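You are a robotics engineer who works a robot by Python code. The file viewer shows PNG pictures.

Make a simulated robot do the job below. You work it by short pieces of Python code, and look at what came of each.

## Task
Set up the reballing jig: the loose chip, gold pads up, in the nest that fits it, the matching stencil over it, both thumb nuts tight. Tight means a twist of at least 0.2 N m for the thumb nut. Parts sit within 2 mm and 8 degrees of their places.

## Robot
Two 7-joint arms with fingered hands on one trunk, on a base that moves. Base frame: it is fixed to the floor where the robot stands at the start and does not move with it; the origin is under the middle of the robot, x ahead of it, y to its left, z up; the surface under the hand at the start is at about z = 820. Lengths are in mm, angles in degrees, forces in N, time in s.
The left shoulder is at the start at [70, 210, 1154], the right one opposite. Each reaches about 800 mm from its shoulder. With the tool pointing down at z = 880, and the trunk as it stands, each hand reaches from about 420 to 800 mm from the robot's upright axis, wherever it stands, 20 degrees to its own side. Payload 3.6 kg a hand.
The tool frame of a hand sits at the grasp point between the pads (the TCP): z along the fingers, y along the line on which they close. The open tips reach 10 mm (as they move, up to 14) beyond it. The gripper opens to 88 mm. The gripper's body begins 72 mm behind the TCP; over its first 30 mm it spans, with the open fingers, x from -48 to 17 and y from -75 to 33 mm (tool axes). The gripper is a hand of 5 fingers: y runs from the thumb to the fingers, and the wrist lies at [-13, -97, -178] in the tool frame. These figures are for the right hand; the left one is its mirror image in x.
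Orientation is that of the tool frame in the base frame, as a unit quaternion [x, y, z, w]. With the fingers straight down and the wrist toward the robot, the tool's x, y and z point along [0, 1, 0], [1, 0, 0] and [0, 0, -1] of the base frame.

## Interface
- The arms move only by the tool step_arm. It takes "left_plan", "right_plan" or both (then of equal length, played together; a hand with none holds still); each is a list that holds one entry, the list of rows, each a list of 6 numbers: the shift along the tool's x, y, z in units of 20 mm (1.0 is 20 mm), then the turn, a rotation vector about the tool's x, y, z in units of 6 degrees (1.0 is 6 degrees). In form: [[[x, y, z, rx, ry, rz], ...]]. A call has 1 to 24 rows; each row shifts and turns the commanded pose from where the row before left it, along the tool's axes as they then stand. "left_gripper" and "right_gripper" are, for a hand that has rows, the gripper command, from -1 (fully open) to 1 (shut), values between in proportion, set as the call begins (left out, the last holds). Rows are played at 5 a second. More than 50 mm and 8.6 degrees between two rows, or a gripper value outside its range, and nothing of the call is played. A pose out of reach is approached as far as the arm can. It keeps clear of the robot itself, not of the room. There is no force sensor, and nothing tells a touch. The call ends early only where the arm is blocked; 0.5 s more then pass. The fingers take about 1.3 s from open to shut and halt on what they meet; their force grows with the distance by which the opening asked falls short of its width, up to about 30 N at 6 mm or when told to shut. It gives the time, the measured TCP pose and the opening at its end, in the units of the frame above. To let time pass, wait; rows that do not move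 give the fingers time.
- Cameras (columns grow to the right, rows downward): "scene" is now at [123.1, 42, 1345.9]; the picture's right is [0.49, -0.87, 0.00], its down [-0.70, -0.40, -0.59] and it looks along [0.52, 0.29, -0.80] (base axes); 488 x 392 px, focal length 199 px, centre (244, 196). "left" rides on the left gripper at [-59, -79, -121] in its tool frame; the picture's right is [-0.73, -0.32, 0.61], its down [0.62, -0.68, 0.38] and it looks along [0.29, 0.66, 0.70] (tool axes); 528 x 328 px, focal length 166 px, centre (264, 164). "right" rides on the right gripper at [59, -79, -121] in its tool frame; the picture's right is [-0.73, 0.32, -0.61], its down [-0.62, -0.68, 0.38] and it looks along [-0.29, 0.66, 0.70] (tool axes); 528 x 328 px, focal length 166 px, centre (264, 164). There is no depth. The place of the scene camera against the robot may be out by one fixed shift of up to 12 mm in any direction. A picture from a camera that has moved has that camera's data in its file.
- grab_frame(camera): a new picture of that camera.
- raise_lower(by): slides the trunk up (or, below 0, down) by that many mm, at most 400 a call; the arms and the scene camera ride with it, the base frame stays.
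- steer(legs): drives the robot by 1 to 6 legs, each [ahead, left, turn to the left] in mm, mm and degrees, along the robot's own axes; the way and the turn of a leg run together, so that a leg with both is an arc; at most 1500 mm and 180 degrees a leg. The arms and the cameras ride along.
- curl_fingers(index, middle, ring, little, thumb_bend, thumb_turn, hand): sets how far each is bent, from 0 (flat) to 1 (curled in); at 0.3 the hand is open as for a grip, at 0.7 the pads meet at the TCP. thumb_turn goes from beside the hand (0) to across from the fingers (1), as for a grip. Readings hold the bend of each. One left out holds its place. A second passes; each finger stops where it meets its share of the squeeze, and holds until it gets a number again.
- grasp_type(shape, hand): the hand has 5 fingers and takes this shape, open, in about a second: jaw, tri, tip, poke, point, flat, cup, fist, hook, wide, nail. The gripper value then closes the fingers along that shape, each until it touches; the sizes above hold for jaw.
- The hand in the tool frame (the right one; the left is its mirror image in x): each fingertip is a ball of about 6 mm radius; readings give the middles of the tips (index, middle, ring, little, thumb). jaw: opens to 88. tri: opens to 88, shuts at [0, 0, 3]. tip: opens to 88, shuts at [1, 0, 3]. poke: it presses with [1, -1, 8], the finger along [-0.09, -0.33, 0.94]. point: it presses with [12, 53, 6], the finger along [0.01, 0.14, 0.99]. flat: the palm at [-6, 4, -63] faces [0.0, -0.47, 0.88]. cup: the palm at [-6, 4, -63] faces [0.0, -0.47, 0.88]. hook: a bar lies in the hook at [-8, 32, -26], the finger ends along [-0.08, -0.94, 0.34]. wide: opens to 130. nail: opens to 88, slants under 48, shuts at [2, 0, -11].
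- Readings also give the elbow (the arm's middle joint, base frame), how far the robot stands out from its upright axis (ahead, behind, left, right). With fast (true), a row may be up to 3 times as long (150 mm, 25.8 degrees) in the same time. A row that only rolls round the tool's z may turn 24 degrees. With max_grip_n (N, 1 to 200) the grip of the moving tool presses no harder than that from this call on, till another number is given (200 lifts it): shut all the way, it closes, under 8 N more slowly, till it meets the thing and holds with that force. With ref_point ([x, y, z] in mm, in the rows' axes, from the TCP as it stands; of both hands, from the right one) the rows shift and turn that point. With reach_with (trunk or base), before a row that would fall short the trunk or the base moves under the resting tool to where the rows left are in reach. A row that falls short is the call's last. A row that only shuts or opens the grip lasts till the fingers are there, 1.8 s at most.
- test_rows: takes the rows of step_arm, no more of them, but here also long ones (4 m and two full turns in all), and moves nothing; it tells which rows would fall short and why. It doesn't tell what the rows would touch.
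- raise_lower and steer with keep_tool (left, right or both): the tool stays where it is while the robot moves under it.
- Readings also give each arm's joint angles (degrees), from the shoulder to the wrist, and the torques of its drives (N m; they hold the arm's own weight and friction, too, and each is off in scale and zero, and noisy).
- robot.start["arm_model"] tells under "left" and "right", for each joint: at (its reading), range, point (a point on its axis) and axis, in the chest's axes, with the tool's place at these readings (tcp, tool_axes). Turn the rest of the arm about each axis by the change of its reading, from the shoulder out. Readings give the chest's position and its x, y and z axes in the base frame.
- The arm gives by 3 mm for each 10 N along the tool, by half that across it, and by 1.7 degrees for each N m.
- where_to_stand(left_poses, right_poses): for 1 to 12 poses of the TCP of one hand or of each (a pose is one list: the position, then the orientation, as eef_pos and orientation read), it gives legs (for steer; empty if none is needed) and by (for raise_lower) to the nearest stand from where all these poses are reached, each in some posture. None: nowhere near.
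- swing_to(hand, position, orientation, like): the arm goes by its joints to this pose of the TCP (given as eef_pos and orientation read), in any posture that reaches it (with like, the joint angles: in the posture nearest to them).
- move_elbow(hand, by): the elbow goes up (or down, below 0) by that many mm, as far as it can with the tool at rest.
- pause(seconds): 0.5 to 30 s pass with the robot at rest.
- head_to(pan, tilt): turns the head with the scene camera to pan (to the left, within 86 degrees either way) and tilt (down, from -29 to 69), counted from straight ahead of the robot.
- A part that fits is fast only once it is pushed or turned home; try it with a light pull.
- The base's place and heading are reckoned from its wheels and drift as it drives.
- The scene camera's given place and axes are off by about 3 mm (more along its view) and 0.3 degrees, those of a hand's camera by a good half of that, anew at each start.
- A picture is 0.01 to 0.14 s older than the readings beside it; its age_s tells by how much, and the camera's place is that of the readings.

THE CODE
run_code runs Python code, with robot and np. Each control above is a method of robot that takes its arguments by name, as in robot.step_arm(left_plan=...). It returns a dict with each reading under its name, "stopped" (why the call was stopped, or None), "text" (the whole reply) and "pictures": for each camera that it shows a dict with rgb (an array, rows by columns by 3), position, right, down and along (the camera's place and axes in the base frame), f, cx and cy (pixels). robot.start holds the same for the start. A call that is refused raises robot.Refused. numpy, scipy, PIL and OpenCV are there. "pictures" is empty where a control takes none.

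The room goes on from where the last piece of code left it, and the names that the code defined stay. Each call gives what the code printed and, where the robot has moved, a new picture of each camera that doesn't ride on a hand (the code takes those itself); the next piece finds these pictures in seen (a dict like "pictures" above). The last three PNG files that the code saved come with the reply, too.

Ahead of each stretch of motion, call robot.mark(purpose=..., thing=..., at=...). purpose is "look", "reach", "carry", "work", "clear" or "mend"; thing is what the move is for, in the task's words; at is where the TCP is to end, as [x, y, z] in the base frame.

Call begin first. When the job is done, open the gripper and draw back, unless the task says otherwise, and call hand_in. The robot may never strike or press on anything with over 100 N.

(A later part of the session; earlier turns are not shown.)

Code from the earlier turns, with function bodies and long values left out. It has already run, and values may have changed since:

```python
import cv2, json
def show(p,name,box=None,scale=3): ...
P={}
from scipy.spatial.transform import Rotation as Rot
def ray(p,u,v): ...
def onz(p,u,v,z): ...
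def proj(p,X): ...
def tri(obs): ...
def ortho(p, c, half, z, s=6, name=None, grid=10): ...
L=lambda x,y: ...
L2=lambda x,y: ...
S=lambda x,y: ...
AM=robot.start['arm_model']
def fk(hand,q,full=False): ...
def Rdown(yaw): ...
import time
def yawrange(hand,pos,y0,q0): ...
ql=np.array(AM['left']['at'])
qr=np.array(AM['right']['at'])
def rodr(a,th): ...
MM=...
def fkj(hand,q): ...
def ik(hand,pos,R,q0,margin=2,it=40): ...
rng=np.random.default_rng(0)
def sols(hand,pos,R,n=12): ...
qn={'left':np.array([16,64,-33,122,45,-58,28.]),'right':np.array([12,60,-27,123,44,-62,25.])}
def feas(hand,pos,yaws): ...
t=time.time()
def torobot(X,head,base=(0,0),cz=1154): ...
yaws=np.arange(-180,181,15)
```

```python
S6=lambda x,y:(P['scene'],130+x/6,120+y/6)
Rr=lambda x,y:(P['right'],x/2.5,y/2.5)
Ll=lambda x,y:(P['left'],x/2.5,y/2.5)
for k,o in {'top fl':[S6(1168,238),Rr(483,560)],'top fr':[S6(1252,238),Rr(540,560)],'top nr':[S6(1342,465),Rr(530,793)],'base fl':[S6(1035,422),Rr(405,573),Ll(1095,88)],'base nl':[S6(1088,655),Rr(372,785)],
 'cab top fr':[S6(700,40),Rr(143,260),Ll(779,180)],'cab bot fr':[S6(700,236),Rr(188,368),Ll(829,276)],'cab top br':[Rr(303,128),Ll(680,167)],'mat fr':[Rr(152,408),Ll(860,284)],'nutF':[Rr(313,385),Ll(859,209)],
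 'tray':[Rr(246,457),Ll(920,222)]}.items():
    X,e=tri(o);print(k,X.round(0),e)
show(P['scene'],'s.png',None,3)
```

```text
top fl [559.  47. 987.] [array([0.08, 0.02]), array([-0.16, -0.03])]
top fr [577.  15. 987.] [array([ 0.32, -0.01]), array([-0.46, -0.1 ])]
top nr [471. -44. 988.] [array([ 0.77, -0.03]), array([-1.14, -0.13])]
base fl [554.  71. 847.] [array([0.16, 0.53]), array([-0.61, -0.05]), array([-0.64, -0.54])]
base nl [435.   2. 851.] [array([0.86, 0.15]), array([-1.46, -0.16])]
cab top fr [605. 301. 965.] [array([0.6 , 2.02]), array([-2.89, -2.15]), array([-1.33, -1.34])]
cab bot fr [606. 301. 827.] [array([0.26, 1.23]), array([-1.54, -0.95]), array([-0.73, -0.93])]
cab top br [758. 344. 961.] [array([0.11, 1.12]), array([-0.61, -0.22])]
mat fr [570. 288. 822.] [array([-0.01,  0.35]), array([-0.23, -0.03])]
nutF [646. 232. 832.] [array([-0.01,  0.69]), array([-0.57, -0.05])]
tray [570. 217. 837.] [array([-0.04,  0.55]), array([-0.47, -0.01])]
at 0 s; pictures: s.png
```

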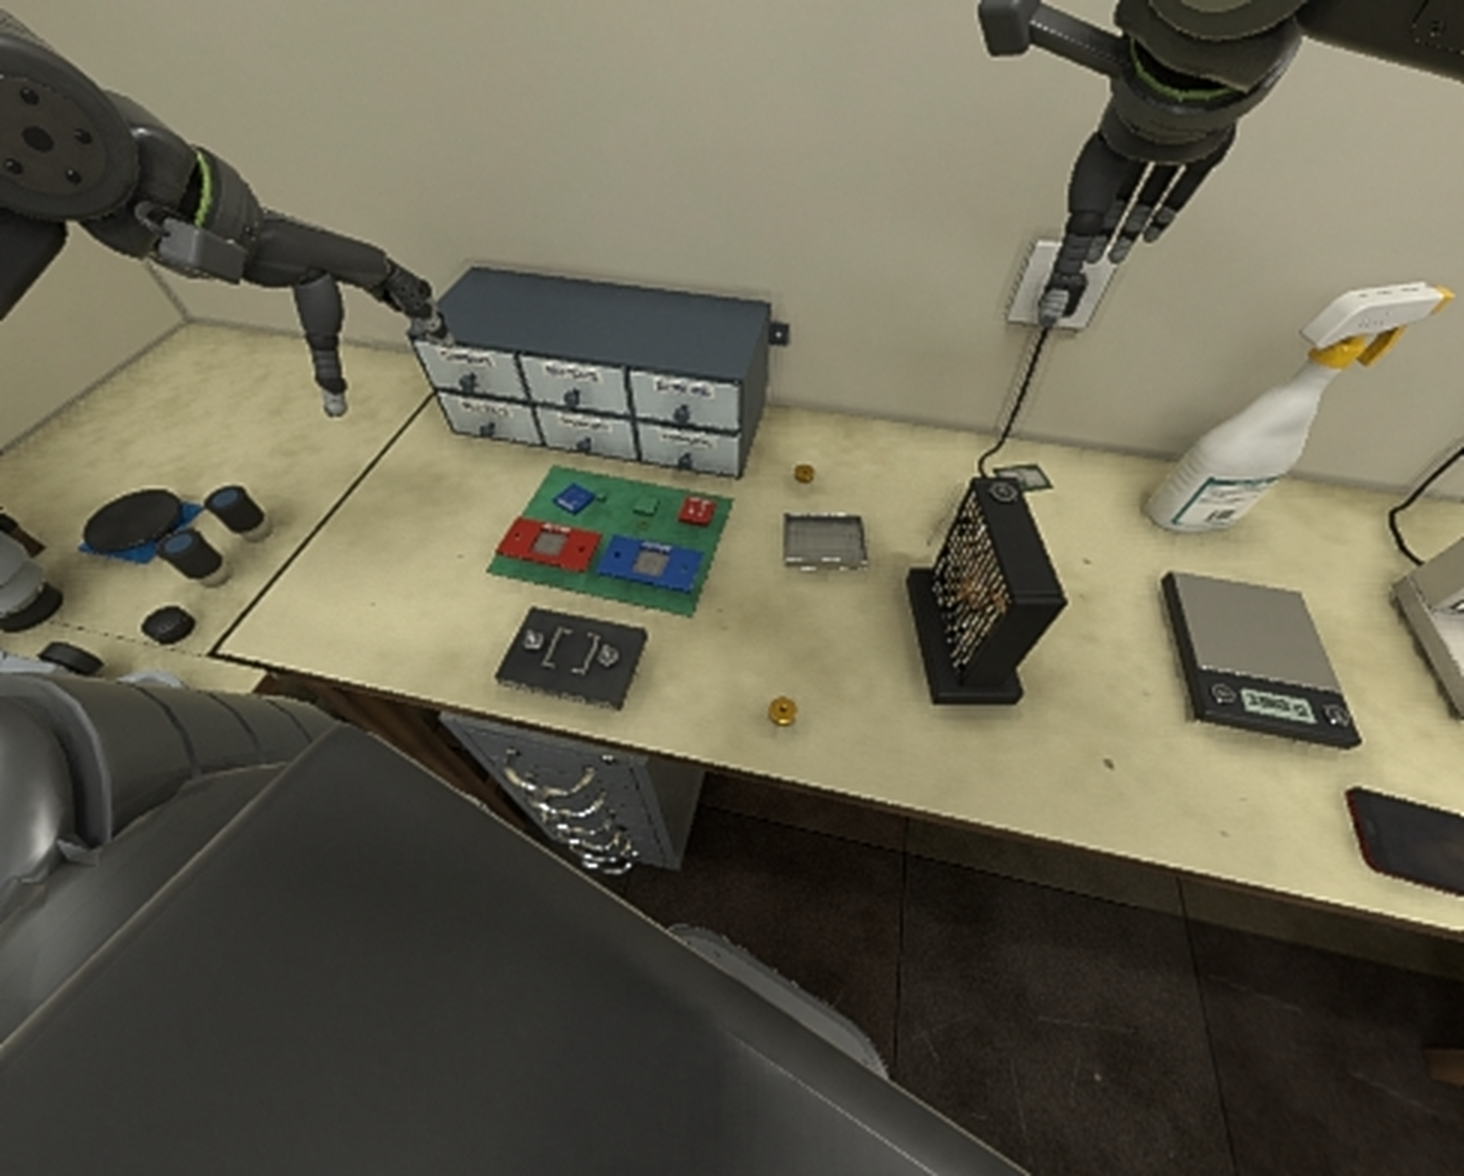

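```python
LOG=[]
ST=dict(robot.start)
def upd(r,quiet=False):
    global ST
    ST=r
    if r.get('stopped'): print('STOPPED',r['stopped'])
    return r
def pose(h,r=None):
    r=r or ST
    return np.array(r[h+'_eef_pos'],float),Rot.from_quat(r[h+'_orientation']).as_matrix()
def yawof(R): return np.degrees(np.arctan2(R[1,1],R[0,1]))
def info(h):
    p,R=pose(h)
    print(h,'t',ST['time'],'pos',p,'yaw %.1f'%yawof(R),'z',R[:,2].round(3),'w',ST[h+'_gripper_width'],'\n  q',ST[h+'_joint angles'],'elbow',ST[h+'_elbow'],'\n  tips',ST[h+'_fingertips'],'\n  tq',ST[h+'_joint torques'],'bend',ST[h+'_bend'],'chest',ST['chest position'])
def snap(c,name=None,box=None,scale=2.5):
    r=robot.grab_frame(camera=c);p=r['pictures'][c];p['st']={k:v for k,v in r.items() if k not in('pictures','text')}
    p['cam']=c;LOG.append(p)
    if name: show(p,name,box,scale)
    return p
robot.mark(purpose='reach',thing='nest',at=[70,565,1078])
r=upd(robot.steer(legs=[[0,0,30]]))
print(r['text'])
a=snap('left','l.png');b=snap('right','r.png')
```

```text
time: 2.0
left_eef_pos: [66.2, 565.0, 1077.7]
left_orientation: [0.497, 0.868, -0.001, 0.001]
left_gripper_width: 87.7
left_shape: jaw
left_bend: [0.3, 0.3, 0.3, 0.3, 0.3, 0.97]
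left_fingertips: [[-5.3, 49.3, 1.7], [9.6, 50.4, 3.0], [22.3, 50.3, 0.1], [36.2, 48.0, -15.9], [0.6, -50.5, 1.8]]
left_joint angles: [-66.4, 68.1, 95.1, 125.7, 89.9, -81.0, 13.9]
left_joint torques: [1.27, 4.25, 6.59, -0.67, -0.08, 0.35, -0.02]
left_elbow: [-266.0, 431.4, 1121.3]
right_eef_pos: [466.6, 323.3, 1149.9]
right_orientation: [0.497, 0.868, -0.001, 0.001]
right_gripper_width: 87.5
right_shape: jaw
right_bend: [0.3, 0.3, 0.3, 0.3, 0.3, 0.97]
right_fingertips: [[4.4, 49.2, 1.9], [-9.0, 49.6, 3.7], [-22.6, 50.7, 0.2], [-35.9, 47.3, -15.9], [-0.6, -50.1, 0.9]]
right_joint angles: [118.5, 9.9, -96.4, 80.0, 83.0, -80.9, 71.2]
right_joint torques: [13.39, 1.58, 6.43, -3.16, -0.36, -0.02, 0.03]
right_elbow: [410.7, -27.8, 1299.2]
trunk travel left (down, up): [-689.0, 251.0]
robot x, y, heading: [-2.1, 1.7, 30.5]
stands out: [631.0, 267.0, 565.0, 297.0]
chest position: [1.6, 2.0, 1153.5]
chest axes: [[0.8625, 0.506, -0.0022], [-0.506, 0.8625, -0.0013], [0.0012, 0.0023, 1.0]]
head pan, tilt: [29.4, 53.4]
at 2 s; pictures: scene, l.png, r.png
```

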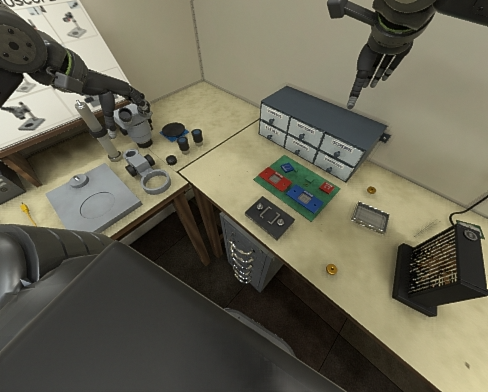

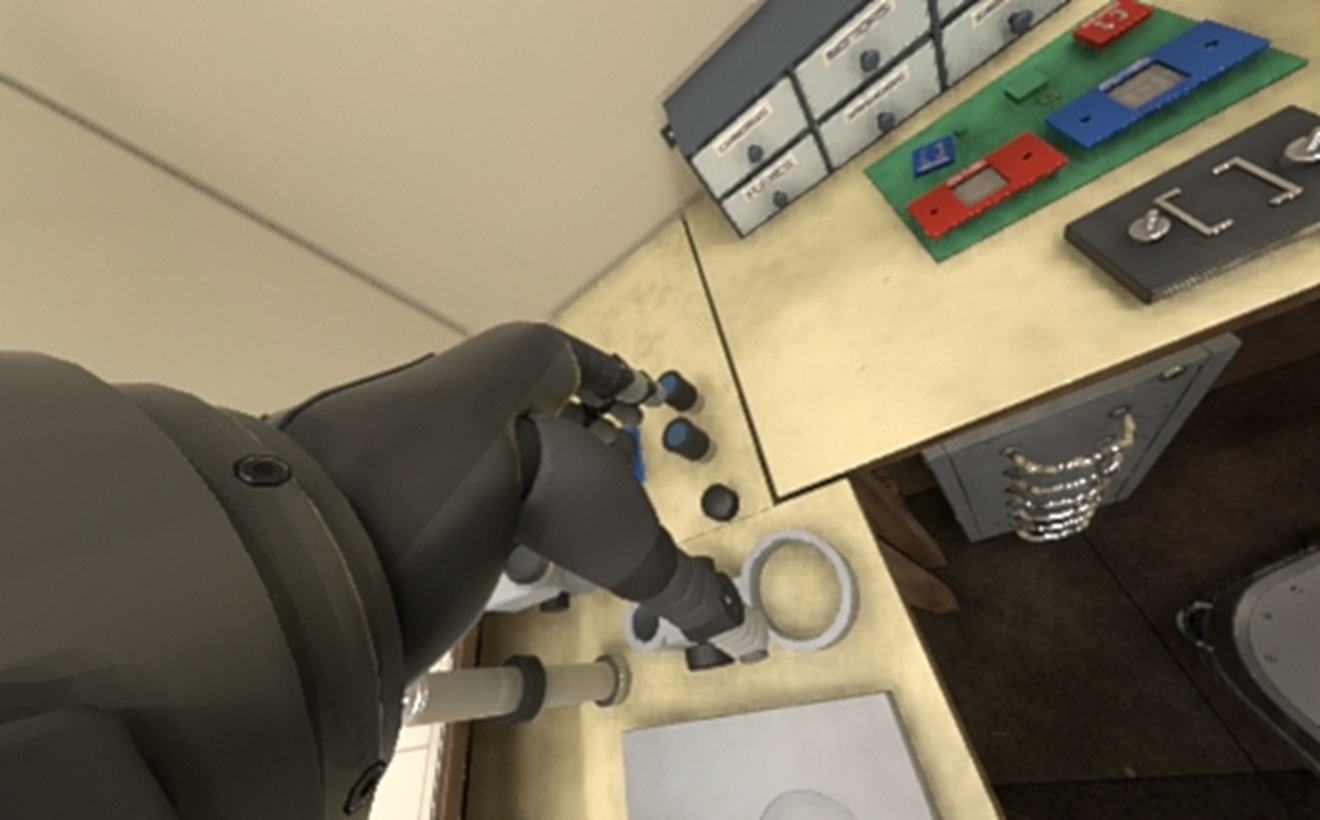

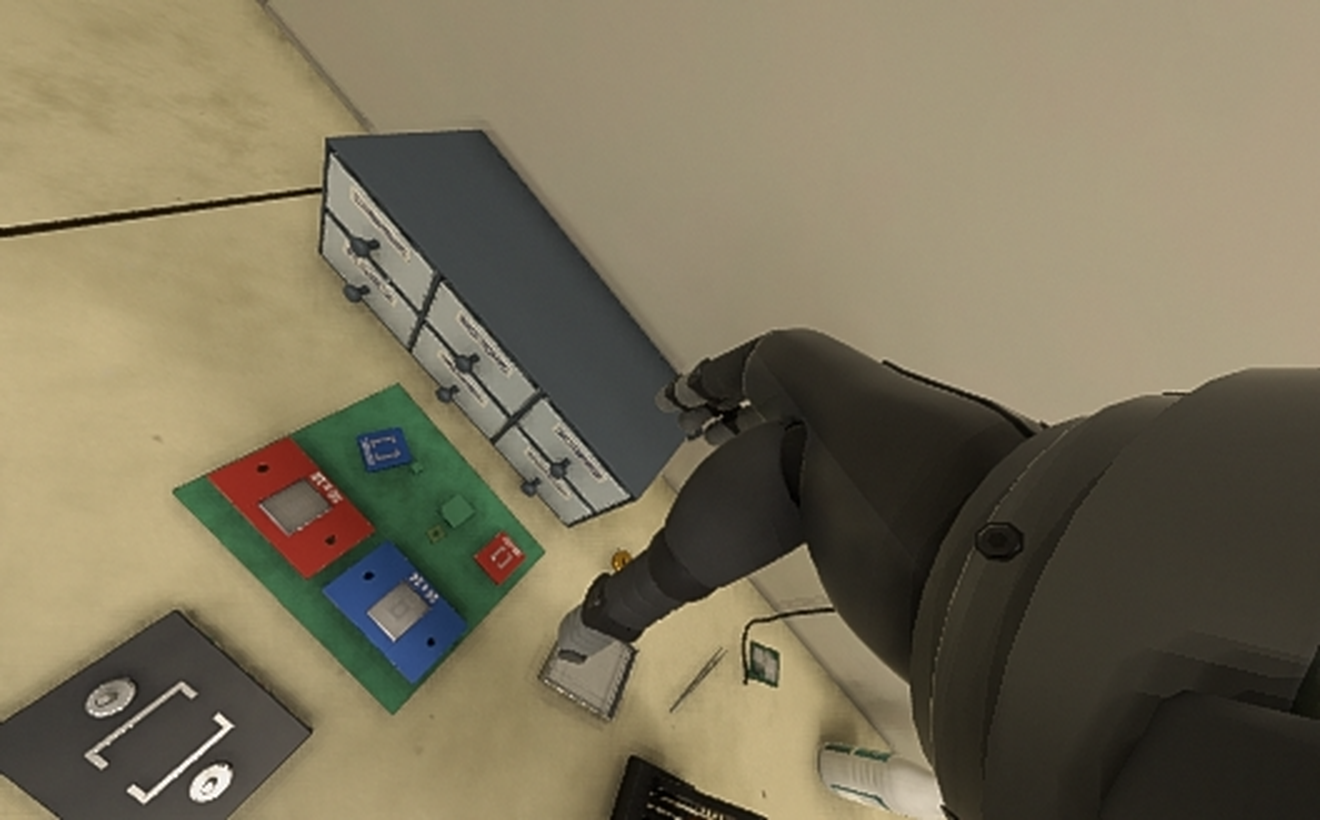

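```python
s2=seen['scene']
show(b,'r1.png',(120,150,230,290),9)
show(b,'r2.png',(0,235,130,328),10)
show(a,'l1.png',(345,0,528,130),7)
print(tri([(a,412/2.5,700/2.5),(s2,82,104)]),tri([(a,615/2.5,680/2.5),(s2,115,157)]))
```

```text
(array([ -10.21776546,  650.06113164, 1110.28210598]), [array([-0.46,  0.62]), array([0.29, 0.08])]) (array([-37.41241041, 769.0374115 , 872.49397   ]), [array([-0.06,  0.89]), array([ 0.51, -0.16])])
at 2 s; pictures: r1.png, r2.png, l1.png
```

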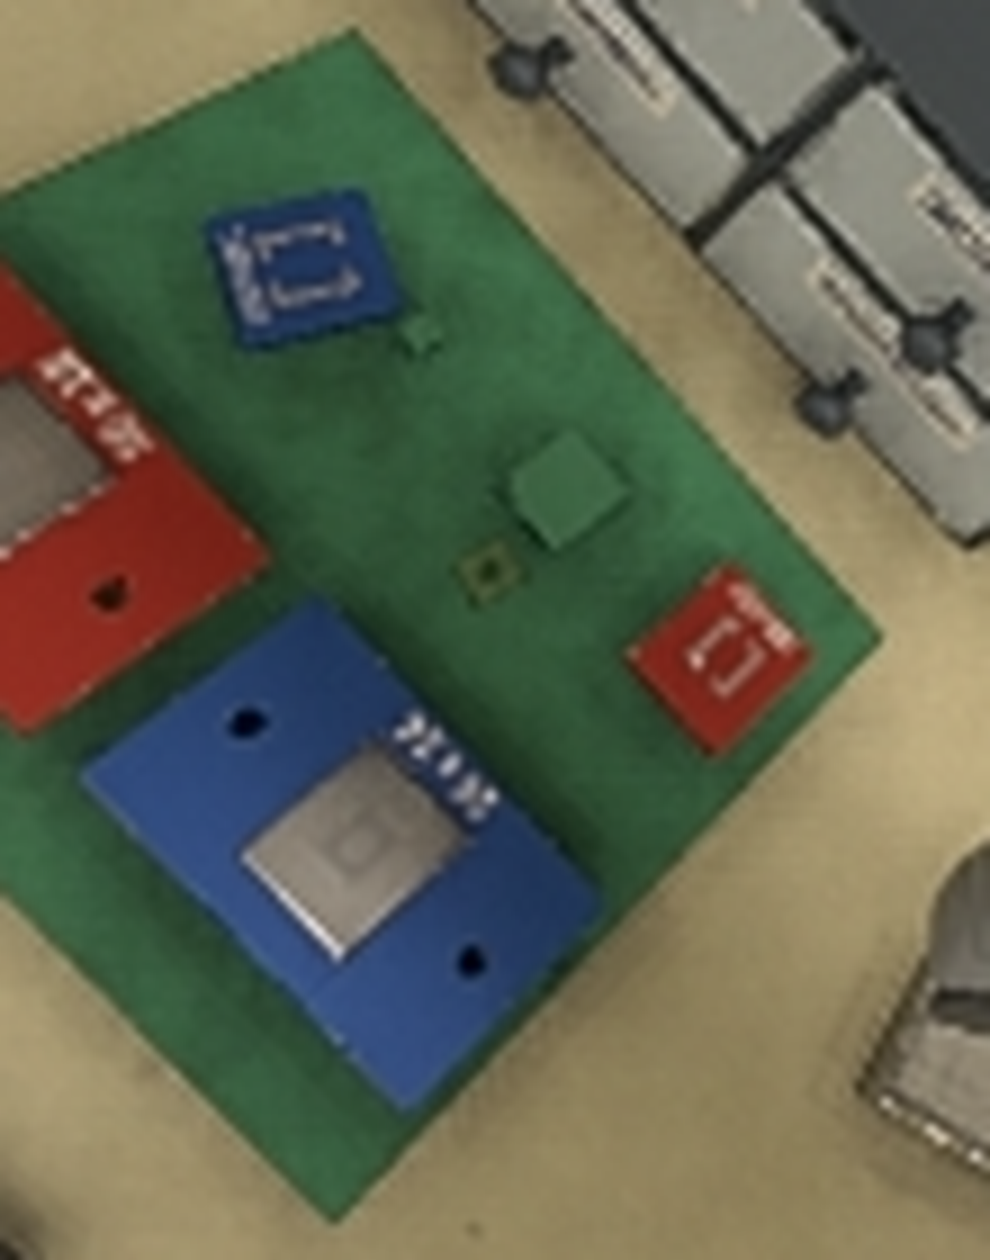

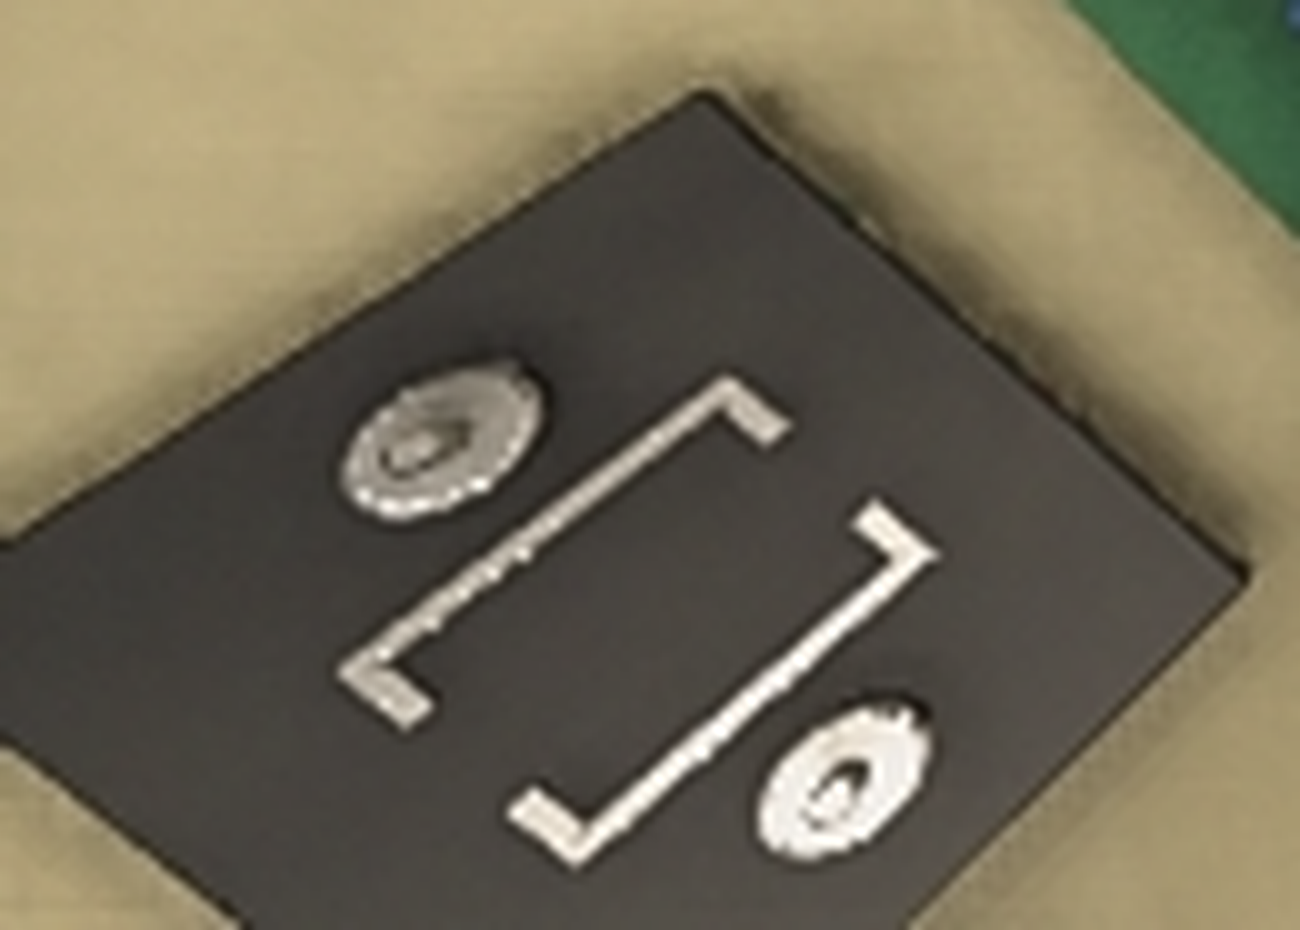

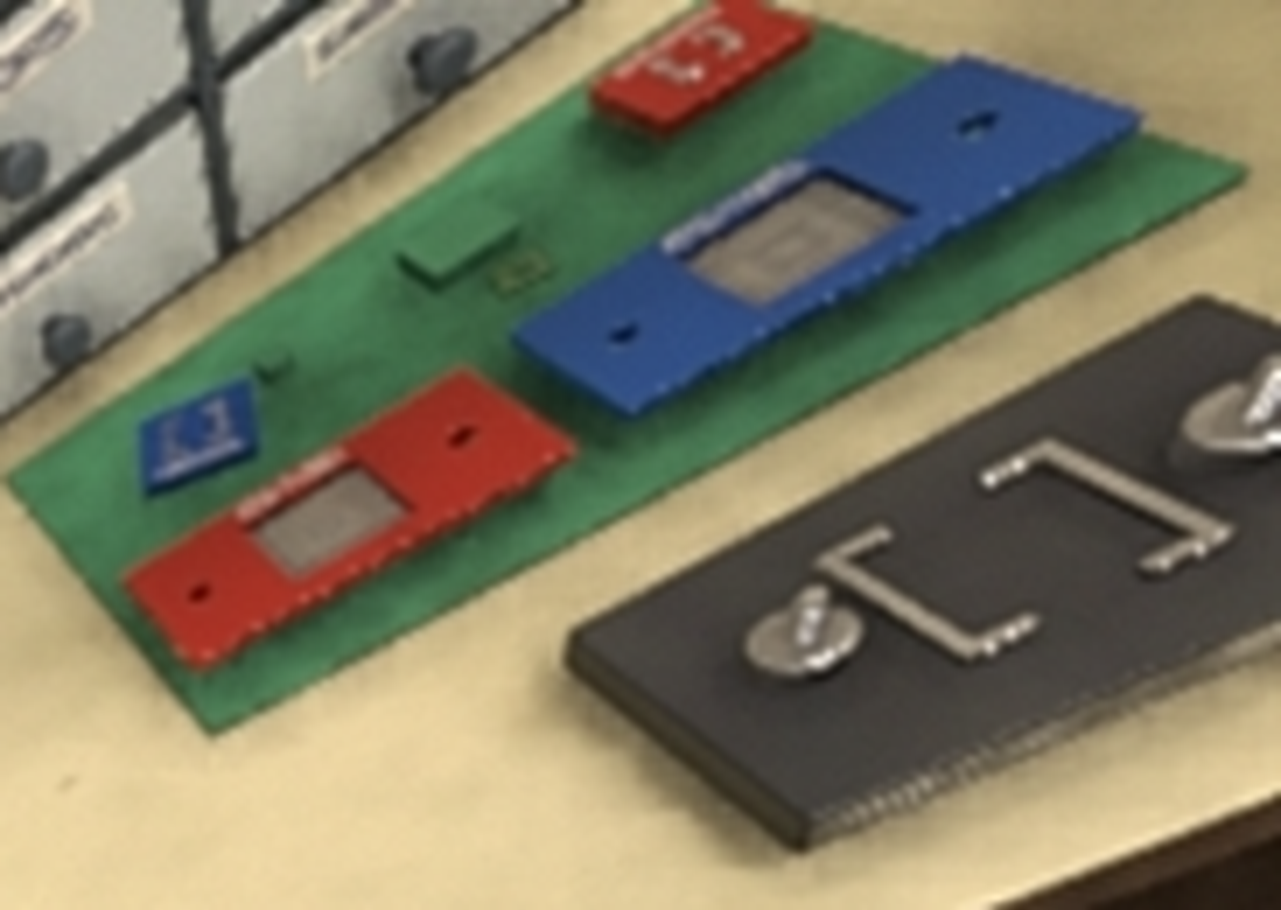

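```python
A=lambda x,y:(a,345+x/7,y/7)
B=lambda x,y:(b,120+x/9,150+y/9)
B2=lambda x,y:(b,x/10,235+y/10)
pts={'mat fl':[A(8,480),B(354,28)],'mat nr':[A(1250,172),B(335,1225)],'mat nl':[A(214,737),(b,173/2.5,490/2.5)],
'chip':[A(521,271),B(490,572)],'riser':[A(458,235),B(568,487)],
'bh r':[A(979,124),B(471,961)],'bh l':[A(624,333),B(246,722)],'rh r':[A(461,435),B(109,595)],
'bs fl':[A(512,335),B(318,592)],'bs nl':[A(632,405),B(80,775)],'bs fr':[A(965,55),B(607,903)],'bs nr':[A(1143,115),B(405,1110)],
'bn fl':[A(140,428),B(364,186)],'bn fr':[A(251,378),B(405,305)],'bn nr':[A(257,447),B(243,348)],'bn nl':[A(145,488),B(205,218)],
'jig fl':[A(570,632),B2(707,92)],'jig fr':[A(1200,295),B2(1250,577)],
'stud l':[A(813,597),B2(412,452)],'collar l':[A(804,636),B2(443,440)],
'br fl':[A(818,559),B2(725,374)],'br nl':[A(972,655),B2(338,672)],'br fr':[A(1048,437),B2(940,553)],'br nr':[A(1232,533),B2(577,868)]}
W={}
for k,o in pts.items():
    X,e=tri(o);W[k]=X;print(k,X.round(1),e)
ortho(b,(478,405),(45,70),825,9,'o1.png',10);
ortho(b,(300,315),(55,70),840,9,'o2.png',10);
```

```text
mat fl [505.  515.5 825.4] [array([-0.67, -0.05]), array([-0.04,  0.77])]
mat nr [400.1 246.9 827.3] [array([-1.09,  0.32]), array([-0.07,  0.69])]
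mat nl [339.2 470.3 825. ] [array([-0.88, -0.04]), array([-0.15,  1.06])]
chip [478.4 361.  830.4] [array([-0.4 ,  0.07]), array([-0.04,  0.36])]
riser [501.8 372.  836.2] [array([-0.56,  0.09]), array([-0.03,  0.49])]
bh r [438.8 280.5 842.1] [array([-1.14,  0.34]), array([-0.05,  0.76])]
bh l [419.1 352.8 842.6] [array([-0.75,  0.14]), array([-0.07,  0.65])]
rh r [406.5 391.7 842.2] [array([-0.39,  0.04]), array([-0.07,  0.4 ])]
bs fl [441.3 372.8 840.1] [array([-0.94,  0.14]), array([-0.07,  0.81])]
bs nl [390.4 358.1 842.7] [array([-0.7 ,  0.11]), array([-0.09,  0.63])]
bs fr [468.6 273.9 840.2] [array([-1.36,  0.43]), array([-0.02,  0.86])]
bs nr [417.1 261.1 842.1] [array([-1.22,  0.38]), array([-0.06,  0.78])]
bn fl [488.7 468.4 832.6] [array([-0.6 , -0.01]), array([-0.05,  0.64])]
bn fr [485.3 433.6 833.7] [array([-0.68,  0.03]), array([-0.05,  0.67])]
bn nr [449.2 437.1 834.1] [array([-0.25,  0.  ]), array([-0.04,  0.29])]
bn nl [452.8 471.1 835.5] [array([-0.39, -0.01]), array([-0.05,  0.46])]
jig fl [322.1 387.3 838.7] [array([-0.75,  0.06]), array([-0.18,  0.79])]
jig fr [357.1 272.2 839.8] [array([-1.69,  0.42]), array([-0.18,  1.15])]
stud l [289.5 354.2 862.6] [array([-0.82,  0.1 ]), array([-0.26,  0.84])]
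collar l [289.5 354.1 849.3] [array([-1.12,  0.12]), array([-0.33,  1.11])]
br fl [314.1 344.4 845.1] [array([-1.16,  0.15]), array([-0.26,  1.06])]
br nl [274.2 331.6 844.1] [array([-1.35,  0.15]), array([-0.42,  1.27])]
br fr [327.3 303.9 844.7] [array([-0.91,  0.18]), array([-0.18,  0.75])]
br nr [286.4 291.8 843.7] [array([-1.01,  0.17]), array([-0.27,  0.85])]
at 2 s; pictures: o1.png, o2.png
```

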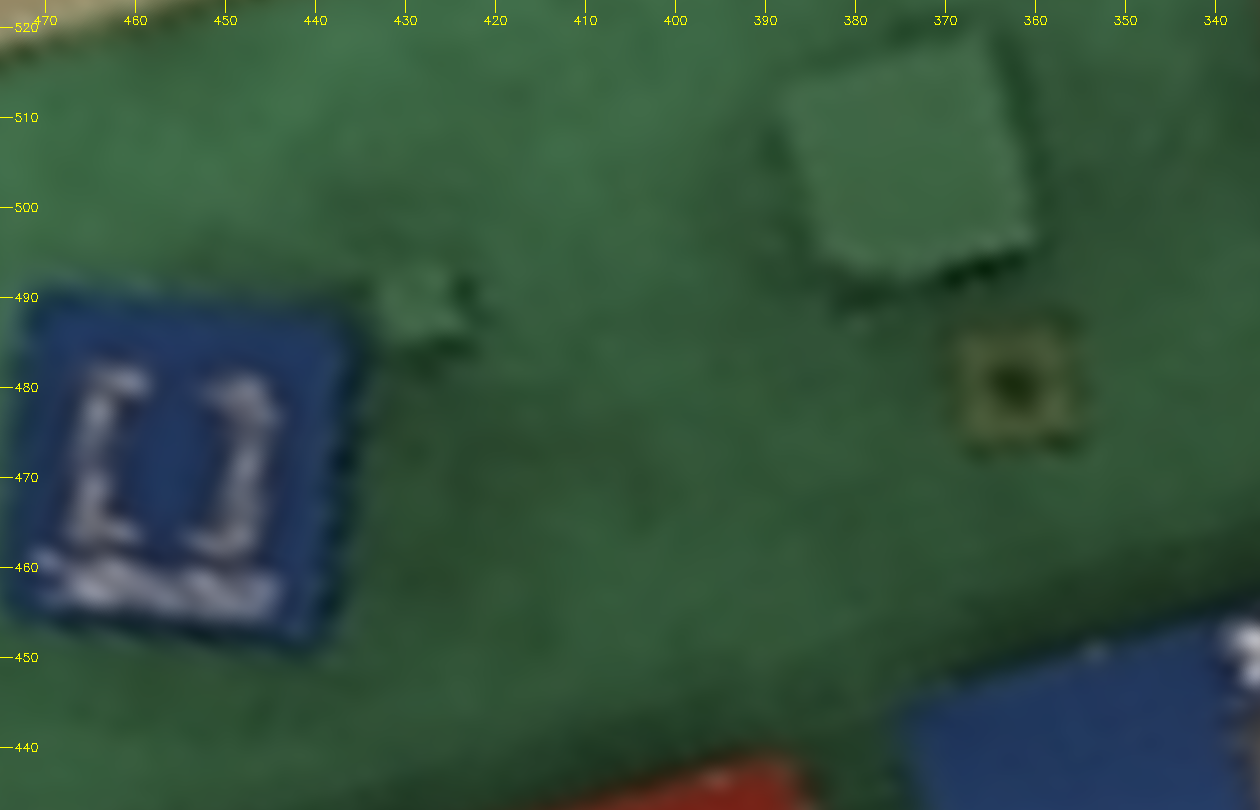

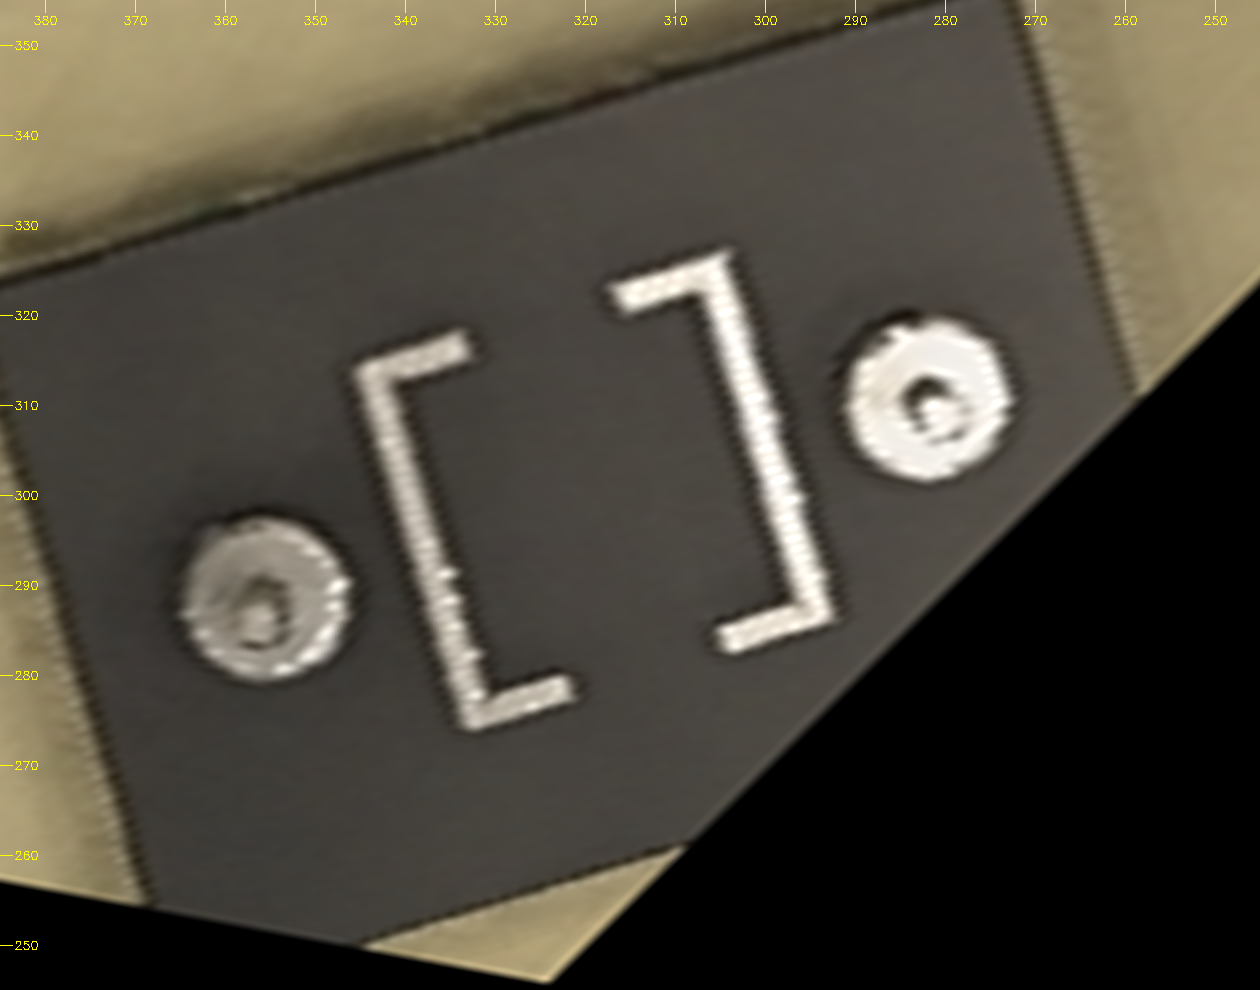

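```python
def chest():
    return np.array(ST['chest position']),Rot.from_matrix(np.array(ST['chest axes']).T).as_matrix()
def ikw(h,X,R,q0,**k):
    c,C=chest(); return ik(h,C.T@(np.array(X,float)-c),C.T@R,q0,**k)
def fkw(h,q):
    c,C=chest(); p,R,J,ps=fkj(h,q); return C@p+c,C@R,ps@C.T+c
def quat(R): return [float(v) for v in Rot.from_matrix(R).as_quat()]
def sweep(h,q0,q1,n=8):
    for t in np.linspace(0,1,n+1):
        q=q0+(q1-q0)*t;p,R,ps=fkw(h,q);print('  tcp',p.round(0),'z',R[:,2].round(2),'elbow',ps[3].round(0),'wrist',ps[5].round(0))
for h,X,y,seedsq in [('right',(365,130,930),55,[qn['right'],[60,70,-80,130,50,-40,40]]),('left',(465,450,900),-6,[[40,30,-20,70,30,-30,20],[40,50,-50,70,50,-20,20],[-20,80,40,80,80,-40,0]])]:
    q0=np.array(ST[h+'_joint angles'])
    for sd in seedsq:
        q,e=ikw(h,X,Rdown(y),sd);print(h,q.round(0),e);sweep(h,q0,q,6)
```

```text
right [ 80.  47. -91. 142.  44. -79.  74.] 1.7399489384977913
  tcp [ 467.  319. 1152.] z [-0.  0. -1.] elbow [ 414.  -30. 1297.] wrist [ 390.  259. 1330.]
  tcp [ 471.  293. 1099.] z [ 0.01 -0.04 -1.  ] elbow [ 439.  -54. 1265.] wrist [ 397.  235. 1279.]
  tcp [ 465.  263. 1050.] z [ 0.01 -0.07 -1.  ] elbow [ 458.  -80. 1231.] wrist [ 395.  206. 1232.]
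  tcp [ 451.  232. 1008.] z [ 0.02 -0.07 -1.  ] elbow [ 470. -109. 1197.] wrist [ 385.  171. 1189.]
  tcp [429. 199. 972.] z [ 0.02 -0.06 -1.  ] elbow [ 475. -141. 1165.] wrist [ 369.  132. 1154.]
  tcp [400. 165. 946.] z [ 0.01 -0.04 -1.  ] elbow [ 474. -174. 1137.] wrist [ 347.   89. 1127.]
  tcp [366. 131. 930.] z [-0. -0. -1.] elbow [ 467. -209. 1113.] wrist [ 321.   45. 1108.]
right [ 79.  47. -90. 142.  44. -79.  73.] 1.740844269992072
  tcp [ 467.  319. 1152.] z [-0.  0. -1.] elbow [ 414.  -30. 1297.] wrist [ 390.  259. 1330.]
  tcp [ 470.  293. 1099.] z [ 0.   -0.04 -1.  ] elbow [ 440.  -54. 1264.] wrist [ 397.  236. 1279.]
  tcp [ 465.  264. 1050.] z [ 0.01 -0.07 -1.  ] elbow [ 458.  -80. 1229.] wrist [ 395.  206. 1231.]
  tcp [ 450.  232. 1007.] z [ 0.01 -0.07 -1.  ] elbow [ 470. -109. 1195.] wrist [ 385.  171. 1189.]
  tcp [428. 199. 972.] z [ 0.01 -0.07 -1.  ] elbow [ 475. -141. 1162.] wrist [ 369.  132. 1154.]
  tcp [400. 165. 946.] z [ 0.01 -0.04 -1.  ] elbow [ 474. -174. 1133.] wrist [ 347.   89. 1127.]
  tcp [366. 131. 930.] z [-0. -0. -1.] elbow [ 466. -209. 1109.] wrist [ 321.   45. 1108.]
left [ 55.  31. -45.  81.  58. -69.  -4.] 0.13826630907249127
  tcp [  67.  561. 1080.] z [ 0. -0. -1.] elbow [-265.  430. 1121.] wrist [ -23.  523. 1257.]
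  tcp [  59.  598. 1024.] z [ 0.1  -0.11 -0.99] elbow [-258.  420. 1064.] wrist [ -45.  571. 1196.]
  tcp [ 93. 608. 954.] z [ 0.18 -0.24 -0.95] elbow [-223.  420. 1007.] wrist [ -24.  602. 1120.]
  tcp [174. 590. 895.] z [ 0.2  -0.34 -0.92] elbow [-162.  428.  963.] wrist [  49.  610. 1054.]
  tcp [281. 546. 867.] z [ 0.15 -0.37 -0.92] elbow [-81. 441. 947.] wrist [ 159.  589. 1024.]
  tcp [384. 491. 872.] z [ 0.06 -0.27 -0.96] elbow [  6. 453. 963.] wrist [ 276.  539. 1037.]
  tcp [465. 450. 900.] z [-0.  0. -1.] elbow [  85.  457. 1013.] wrist [ 370.  473. 1078.]
left [ 64.  37. -63.  80.  68. -60.   1.] 0.0011820815427623413
  tcp [  67.  561. 1080.] z [ 0. -0. -1.] elbow [-265.  430. 1121.] wrist [ -23.  523. 1257.]
  tcp [  75.  590. 1022.] z [ 0.13 -0.15 -0.98] elbow [-253.  425. 1064.] wrist [ -34.  571. 1192.]
  tcp [125. 593. 956.] z [ 0.22 -0.29 -0.93] elbow [-214.  430. 1010.] wrist [  -0.  600. 1115.]
  tcp [214. 566. 906.] z [ 0.23 -0.4  -0.89] elbow [-150.  443.  974.] wrist [  82.  601. 1056.]
  tcp [316. 516. 883.] z [ 0.16 -0.42 -0.89] elbow [-70. 459. 967.] wrist [ 191.  573. 1033.]
  tcp [404. 466. 884.] z [ 0.07 -0.3  -0.95] elbow [ 10. 473. 994.] wrist [ 294.  523. 1045.]
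  tcp [465. 450. 900.] z [ 0.  0. -1.] elbow [  78.  480. 1053.] wrist [ 370.  473. 1078.]
left [-64. 145.  37.  92. 105. -14.  11.] 35.75477701793779
  tcp [  67.  561. 1080.] z [ 0. -0. -1.] elbow [-265.  430. 1121.] wrist [ -23.  523. 1257.]
  tcp [ 157.  551. 1065.] z [ 0.05 -0.06 -1.  ] elbow [-216.  472. 1144.] wrist [  53.  541. 1238.]
  tcp [ 236.  529. 1042.] z [ 0.07 -0.12 -0.99] elbow [-159.  502. 1167.] wrist [ 127.  542. 1213.]
  tcp [ 302.  502. 1012.] z [ 0.06 -0.15 -0.99] elbow [ -98.  517. 1190.] wrist [ 195.  530. 1182.]
  tcp [356. 478. 978.] z [ 0.05 -0.14 -0.99] elbow [ -35.  518. 1212.] wrist [ 251.  511. 1148.]
  tcp [399. 460. 944.] z [ 0.05 -0.09 -1.  ] elbow [  27.  505. 1231.] wrist [ 295.  490. 1115.]
  tcp [437. 451. 918.] z [ 0.07  0.01 -1.  ] elbow [  84.  479. 1247.] wrist [ 330.  471. 1089.]
at 2 s; pictures: none, as the robot has not moved
```

```python
from scipy.spatial.transform import Slerp
CMD={h:pose(h) for h in ('left','right')}
def rows_from(start,poses):
    p,R=start;rows=[]
    for p2,R2 in poses:
        rows.append([float(v) for v in np.r_[R.T@(p2-p)/20,np.degrees(Rot.from_matrix(R.T@R2).as_rotvec())/6]]);p,R=p2,R2
    return rows
def path(start,wps,n=None,v=40,w=7.5,ease=True):
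    """poses along a polyline with rounded timing; wps = [(p,R),...]"""
    pts=[start]+[(np.array(p,float),R) for p,R in wps]
    seg=[max(np.linalg.norm(b[0]-a[0])/v,np.degrees(Rot.from_matrix(a[1].T@b[1]).magnitude())/w,1e-6) for a,b in zip(pts,pts[1:])]
    cum=np.r_[0,np.cumsum(seg)]
    if n is None: n=max(1,int(np.ceil(cum[-1]*(1.25 if ease else 1))))
    t=np.arange(1,n+1)/n
    if ease and n>3:
        a=0.2;vm=1/(1-a)
        t=np.where(t<a,vm*t*t/(2*a),np.where(t>1-a,1-vm*(1-t)**2/(2*a),vm*(t-a/2)))
    s=np.clip(t*cum[-1],0,cum[-1]);sl=Slerp(cum,Rot.from_matrix([R for _,R in pts]))
    PP=np.array([p for p,_ in pts])
    return [(np.array([np.interp(si,cum,PP[:,k]) for k in range(3)]),sl(si).as_matrix()) for si in s]
def play(poses,grip=None,test=False,**kw):
    """poses: {hand:[(p,R),..]}"""
    args={h+'_plan':[rows_from(CMD[h],ps)] for h,ps in poses.items()}
    if test: return robot.test_rows(**args)
    if grip:
        for h,g in grip.items(): args[h+'_gripper']=float(g)
    r=upd(robot.step_arm(**args,**kw))
    for h,ps in poses.items():
        CMD[h]=ps[-1]
        p,R=pose(h);print(h,'err',(p-CMD[h][0]).round(1),np.degrees(Rot.from_matrix(R@CMD[h][1].T).as_rotvec()).round(2),'w',r[h+'_gripper_width'])
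    return r
def go(h,wps,g=None,n=None,v=40,w=7.5,ease=True,hold=0,test=False,**kw):
    ps=path(CMD[h],wps,n,v,w,ease);ps+= [ps[-1]]*hold
    return play({h:ps},None if g is None else {h:g},test,**kw)
pl=path(CMD['left'],[((330,480,1000),Rdown(4)),((462,452,905),Rdown(-6))],n=15)
pr=path(CMD['right'],[((450,130,1010),Rdown(65))],n=15)
print(play({'left':pl,'right':pr},test=True)['text'])
```

```text
left hand would fall short: row 14, 15 (row 14: joint 1, 2 at its end (1 is at the shoulder); short by 14.0 mm and 1.0 degrees; another posture of the arm reaches the last pose; with reach_with the robot looks for a place from which the rows are in reach)
left fingertips at the last pose, as now bent (base frame): [[510.0, 440.0, 905.0], [513.0, 453.0, 904.0], [514.0, 467.0, 907.0], [514.0, 480.0, 923.0], [412.0, 455.0, 906.0]]
right fingertips at the last pose, as now bent (base frame): [[466.0, 175.0, 1009.0], [479.0, 170.0, 1008.0], [491.0, 164.0, 1011.0], [502.0, 157.0, 1027.0], [428.0, 83.0, 1010.0]]
at 2 s; pictures: scene
```

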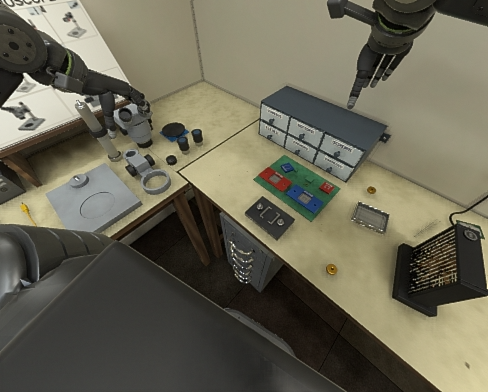

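```python
q0=np.array(ST['left_joint angles'])
for X,y in [((455,450,930),-6),((440,450,950),-6)]:
  for sd in [[64,37,-63,80,68,-60,1],[80,45,-80,85,70,-50,10],[100,50,-100,85,80,-40,20]]:
    q,e=ikw('left',X,Rdown(y),sd);print(X,q.round(0),round(e,1));sweep('left',q0,q,6)
```

```text
(455, 450, 930) [ 66.  39. -62.  84.  69. -63.   3.] 0.0
  tcp [  67.  561. 1080.] z [ 0. -0. -1.] elbow [-265.  430. 1121.] wrist [ -23.  523. 1257.]
  tcp [  77.  586. 1025.] z [ 0.12 -0.15 -0.98] elbow [-252.  427. 1065.] wrist [ -31.  568. 1195.]
  tcp [129. 587. 966.] z [ 0.21 -0.29 -0.94] elbow [-213.  433. 1013.] wrist [   4.  595. 1126.]
  tcp [215. 560. 924.] z [ 0.22 -0.39 -0.9 ] elbow [-149.  448.  979.] wrist [  84.  597. 1074.]
  tcp [313. 513. 908.] z [ 0.16 -0.4  -0.9 ] elbow [-71. 465. 975.] wrist [ 189.  570. 1058.]
  tcp [397. 466. 912.] z [ 0.07 -0.28 -0.96] elbow [   6.  480. 1005.] wrist [ 288.  522. 1074.]
  tcp [455. 450. 930.] z [ 0.  0. -1.] elbow [  71.  487. 1065.] wrist [ 360.  473. 1108.]
(455, 450, 930) [ 79.  43. -81.  84.  78. -54.   6.] 0.0
  tcp [  67.  561. 1080.] z [ 0. -0. -1.] elbow [-265.  430. 1121.] wrist [ -23.  523. 1257.]
  tcp [  92.  578. 1022.] z [ 0.15 -0.18 -0.97] elbow [-248.  430. 1063.] wrist [ -22.  568. 1190.]
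  tcp [158. 568. 967.] z [ 0.24 -0.34 -0.91] elbow [-202.  441. 1013.] wrist [  26.  591. 1119.]
  tcp [253. 530. 933.] z [ 0.24 -0.45 -0.86] elbow [-134.  459.  986.] wrist [ 116.  584. 1073.]
  tcp [346. 475. 921.] z [ 0.17 -0.46 -0.87] elbow [-55. 479. 993.] wrist [ 220.  549. 1062.]
  tcp [415. 435. 920.] z [ 0.07 -0.31 -0.95] elbow [  17.  494. 1036.] wrist [ 307.  502. 1078.]
  tcp [455. 450. 930.] z [ 0.  0. -1.] elbow [  68.  499. 1109.] wrist [ 360.  473. 1108.]
(455, 450, 930) [  93.   42. -103.   84.   89.  -42.    8.] 0.0
  tcp [  67.  561. 1080.] z [ 0. -0. -1.] elbow [-265.  430. 1121.] wrist [ -23.  523. 1257.]
  tcp [ 106.  568. 1018.] z [ 0.18 -0.23 -0.96] elbow [-244.  432. 1059.] wrist [ -15.  568. 1181.]
  tcp [189. 543. 966.] z [ 0.28 -0.42 -0.86] elbow [-190.  446. 1008.] wrist [  49.  584. 1107.]
  tcp [293. 486. 941.] z [ 0.26 -0.55 -0.8 ] elbow [-113.  467.  988.] wrist [ 153.  564. 1065.]
  tcp [381. 419. 933.] z [ 0.16 -0.54 -0.83] elbow [ -30.  488. 1010.] wrist [ 257.  516. 1061.]
  tcp [433. 390. 923.] z [ 0.05 -0.36 -0.93] elbow [  38.  501. 1071.] wrist [ 329.  472. 1076.]
  tcp [455. 450. 930.] z [ 0.  0. -1.] elbow [  73.  500. 1160.] wrist [ 360.  473. 1108.]
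(440, 450, 950) [ 67.  42. -61.  89.  70. -66.   4.] 0.1
  tcp [  67.  561. 1080.] z [ 0. -0. -1.] elbow [-265.  430. 1121.] wrist [ -23.  523. 1257.]
  tcp [  80.  582. 1028.] z [ 0.12 -0.14 -0.98] elbow [-251.  428. 1067.] wrist [ -28.  564. 1199.]
  tcp [132. 580. 976.] z [ 0.2  -0.28 -0.94] elbow [-212.  437. 1017.] wrist [   8.  589. 1136.]
  tcp [215. 554. 939.] z [ 0.21 -0.37 -0.91] elbow [-150.  452.  986.] wrist [  85.  590. 1091.]
  tcp [307. 510. 928.] z [ 0.15 -0.38 -0.91] elbow [-76. 471. 983.] wrist [ 184.  566. 1079.]
  tcp [386. 466. 934.] z [ 0.07 -0.27 -0.96] elbow [  -2.  487. 1013.] wrist [ 277.  520. 1096.]
  tcp [440. 450. 950.] z [ 0. -0. -1.] elbow [  58.  495. 1073.] wrist [ 345.  473. 1128.]
(440, 450, 950) [ 80.  46. -80.  89.  79. -56.   7.] 0.0
  tcp [  67.  561. 1080.] z [ 0. -0. -1.] elbow [-265.  430. 1121.] wrist [ -23.  523. 1257.]
  tcp [  95.  574. 1026.] z [ 0.14 -0.17 -0.97] elbow [-246.  432. 1065.] wrist [ -19.  564. 1194.]
  tcp [161. 562. 977.] z [ 0.23 -0.33 -0.92] elbow [-201.  444. 1018.] wrist [  30.  585. 1130.]
  tcp [252. 525. 949.] z [ 0.23 -0.43 -0.87] elbow [-135.  464.  994.] wrist [ 117.  578. 1091.]
  tcp [340. 474. 941.] z [ 0.16 -0.43 -0.89] elbow [ -60.  484. 1003.] wrist [ 214.  545. 1084.]
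  tcp [404. 436. 941.] z [ 0.07 -0.29 -0.95] elbow [   8.  500. 1046.] wrist [ 295.  500. 1100.]
  tcp [440. 450. 950.] z [ 0.  0. -1.] elbow [  54.  505. 1118.] wrist [ 345.  473. 1128.]
(440, 450, 950) [  96.   45. -103.   89.   89.  -45.    9.] 0.0
  tcp [  67.  561. 1080.] z [ 0. -0. -1.] elbow [-265.  430. 1121.] wrist [ -23.  523. 1257.]
  tcp [ 109.  564. 1022.] z [ 0.17 -0.22 -0.96] elbow [-242.  434. 1060.] wrist [ -12.  564. 1185.]
  tcp [192. 538. 977.] z [ 0.27 -0.4  -0.87] elbow [-188.  450. 1013.] wrist [  52.  578. 1119.]
  tcp [291. 483. 958.] z [ 0.25 -0.52 -0.82] elbow [-114.  472.  997.] wrist [ 152.  559. 1084.]
  tcp [373. 419. 952.] z [ 0.15 -0.51 -0.85] elbow [ -35.  494. 1020.] wrist [ 250.  513. 1083.]
  tcp [422. 393. 944.] z [ 0.06 -0.33 -0.94] elbow [  27.  507. 1082.] wrist [ 317.  472. 1099.]
  tcp [440. 450. 950.] z [ 0.  0. -1.] elbow [  57.  506. 1170.] wrist [ 345.  473. 1128.]
at 2 s; pictures: none, as the robot has not moved
```

```python
robot.mark(purpose='reach',thing='thumb nut',at=[450,130,1010])
go('right',[((450,130,1010),Rdown(65))],n=9)
robot.mark(purpose='reach',thing='nest',at=[455,450,930])
r=upd(robot.swing_to(hand='left',position=[455,450,930],orientation=quat(Rdown(-6)),like=[72,41,-70,84,73,-59,4]))
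CMD['left']=(np.array([455,450,930.]),Rdown(-6))
r=upd(robot.grasp_type(shape='nail',hand='left'))
info('left');info('right')
a2=snap('left','l.png');b2=snap('right','r.png')
```

```text
right err [ 1.5 -2.5  1.3] [0.02 0.11 0.04] w 87.5
left t 10.2 pos [455.  449.9 928.8] yaw -5.8 z [ 0.001 -0.001 -1.   ] w 85.8 
  q [70.7, 41.5, -68.6, 85.7, 72.0, -59.9, 5.1] elbow [64.5, 493.6, 1082.8] 
  tips [[0.1, 47.7, 2.0], [6.9, -3.0, -37.9], [20.9, -6.3, -44.2], [31.2, -8.0, -47.1], [0.6, -50.5, 1.8]] 
  tq [14.76, 1.55, 7.99, 1.08, -0.05, 0.35, -0.01] bend [0.31, 0.92, 0.93, 0.92, 0.33, 0.97] chest [3.4, 1.4, 1152.9]
right t 10.2 pos [ 451.6  126.6 1011. ] yaw 65.0 z [-0.002  0.    -1.   ] w 87.5 
  q [118.2, 54.6, -114.3, 128.9, 75.7, -51.0, 46.9] elbow [441.8, -257.2, 1238.1] 
  tips [[4.4, 49.2, 1.9], [-9.0, 49.6, 3.7], [-22.6, 50.7, 0.2], [-35.9, 47.3, -15.9], [-0.6, -50.1, 0.9]] 
  tq [9.25, -2.8, 6.67, -2.06, -0.19, 0.3, 0.0] bend [0.3, 0.3, 0.3, 0.3, 0.3, 0.97] chest [3.4, 1.4, 1152.9]
at 10 s; pictures: scene, l.png, r.png
```

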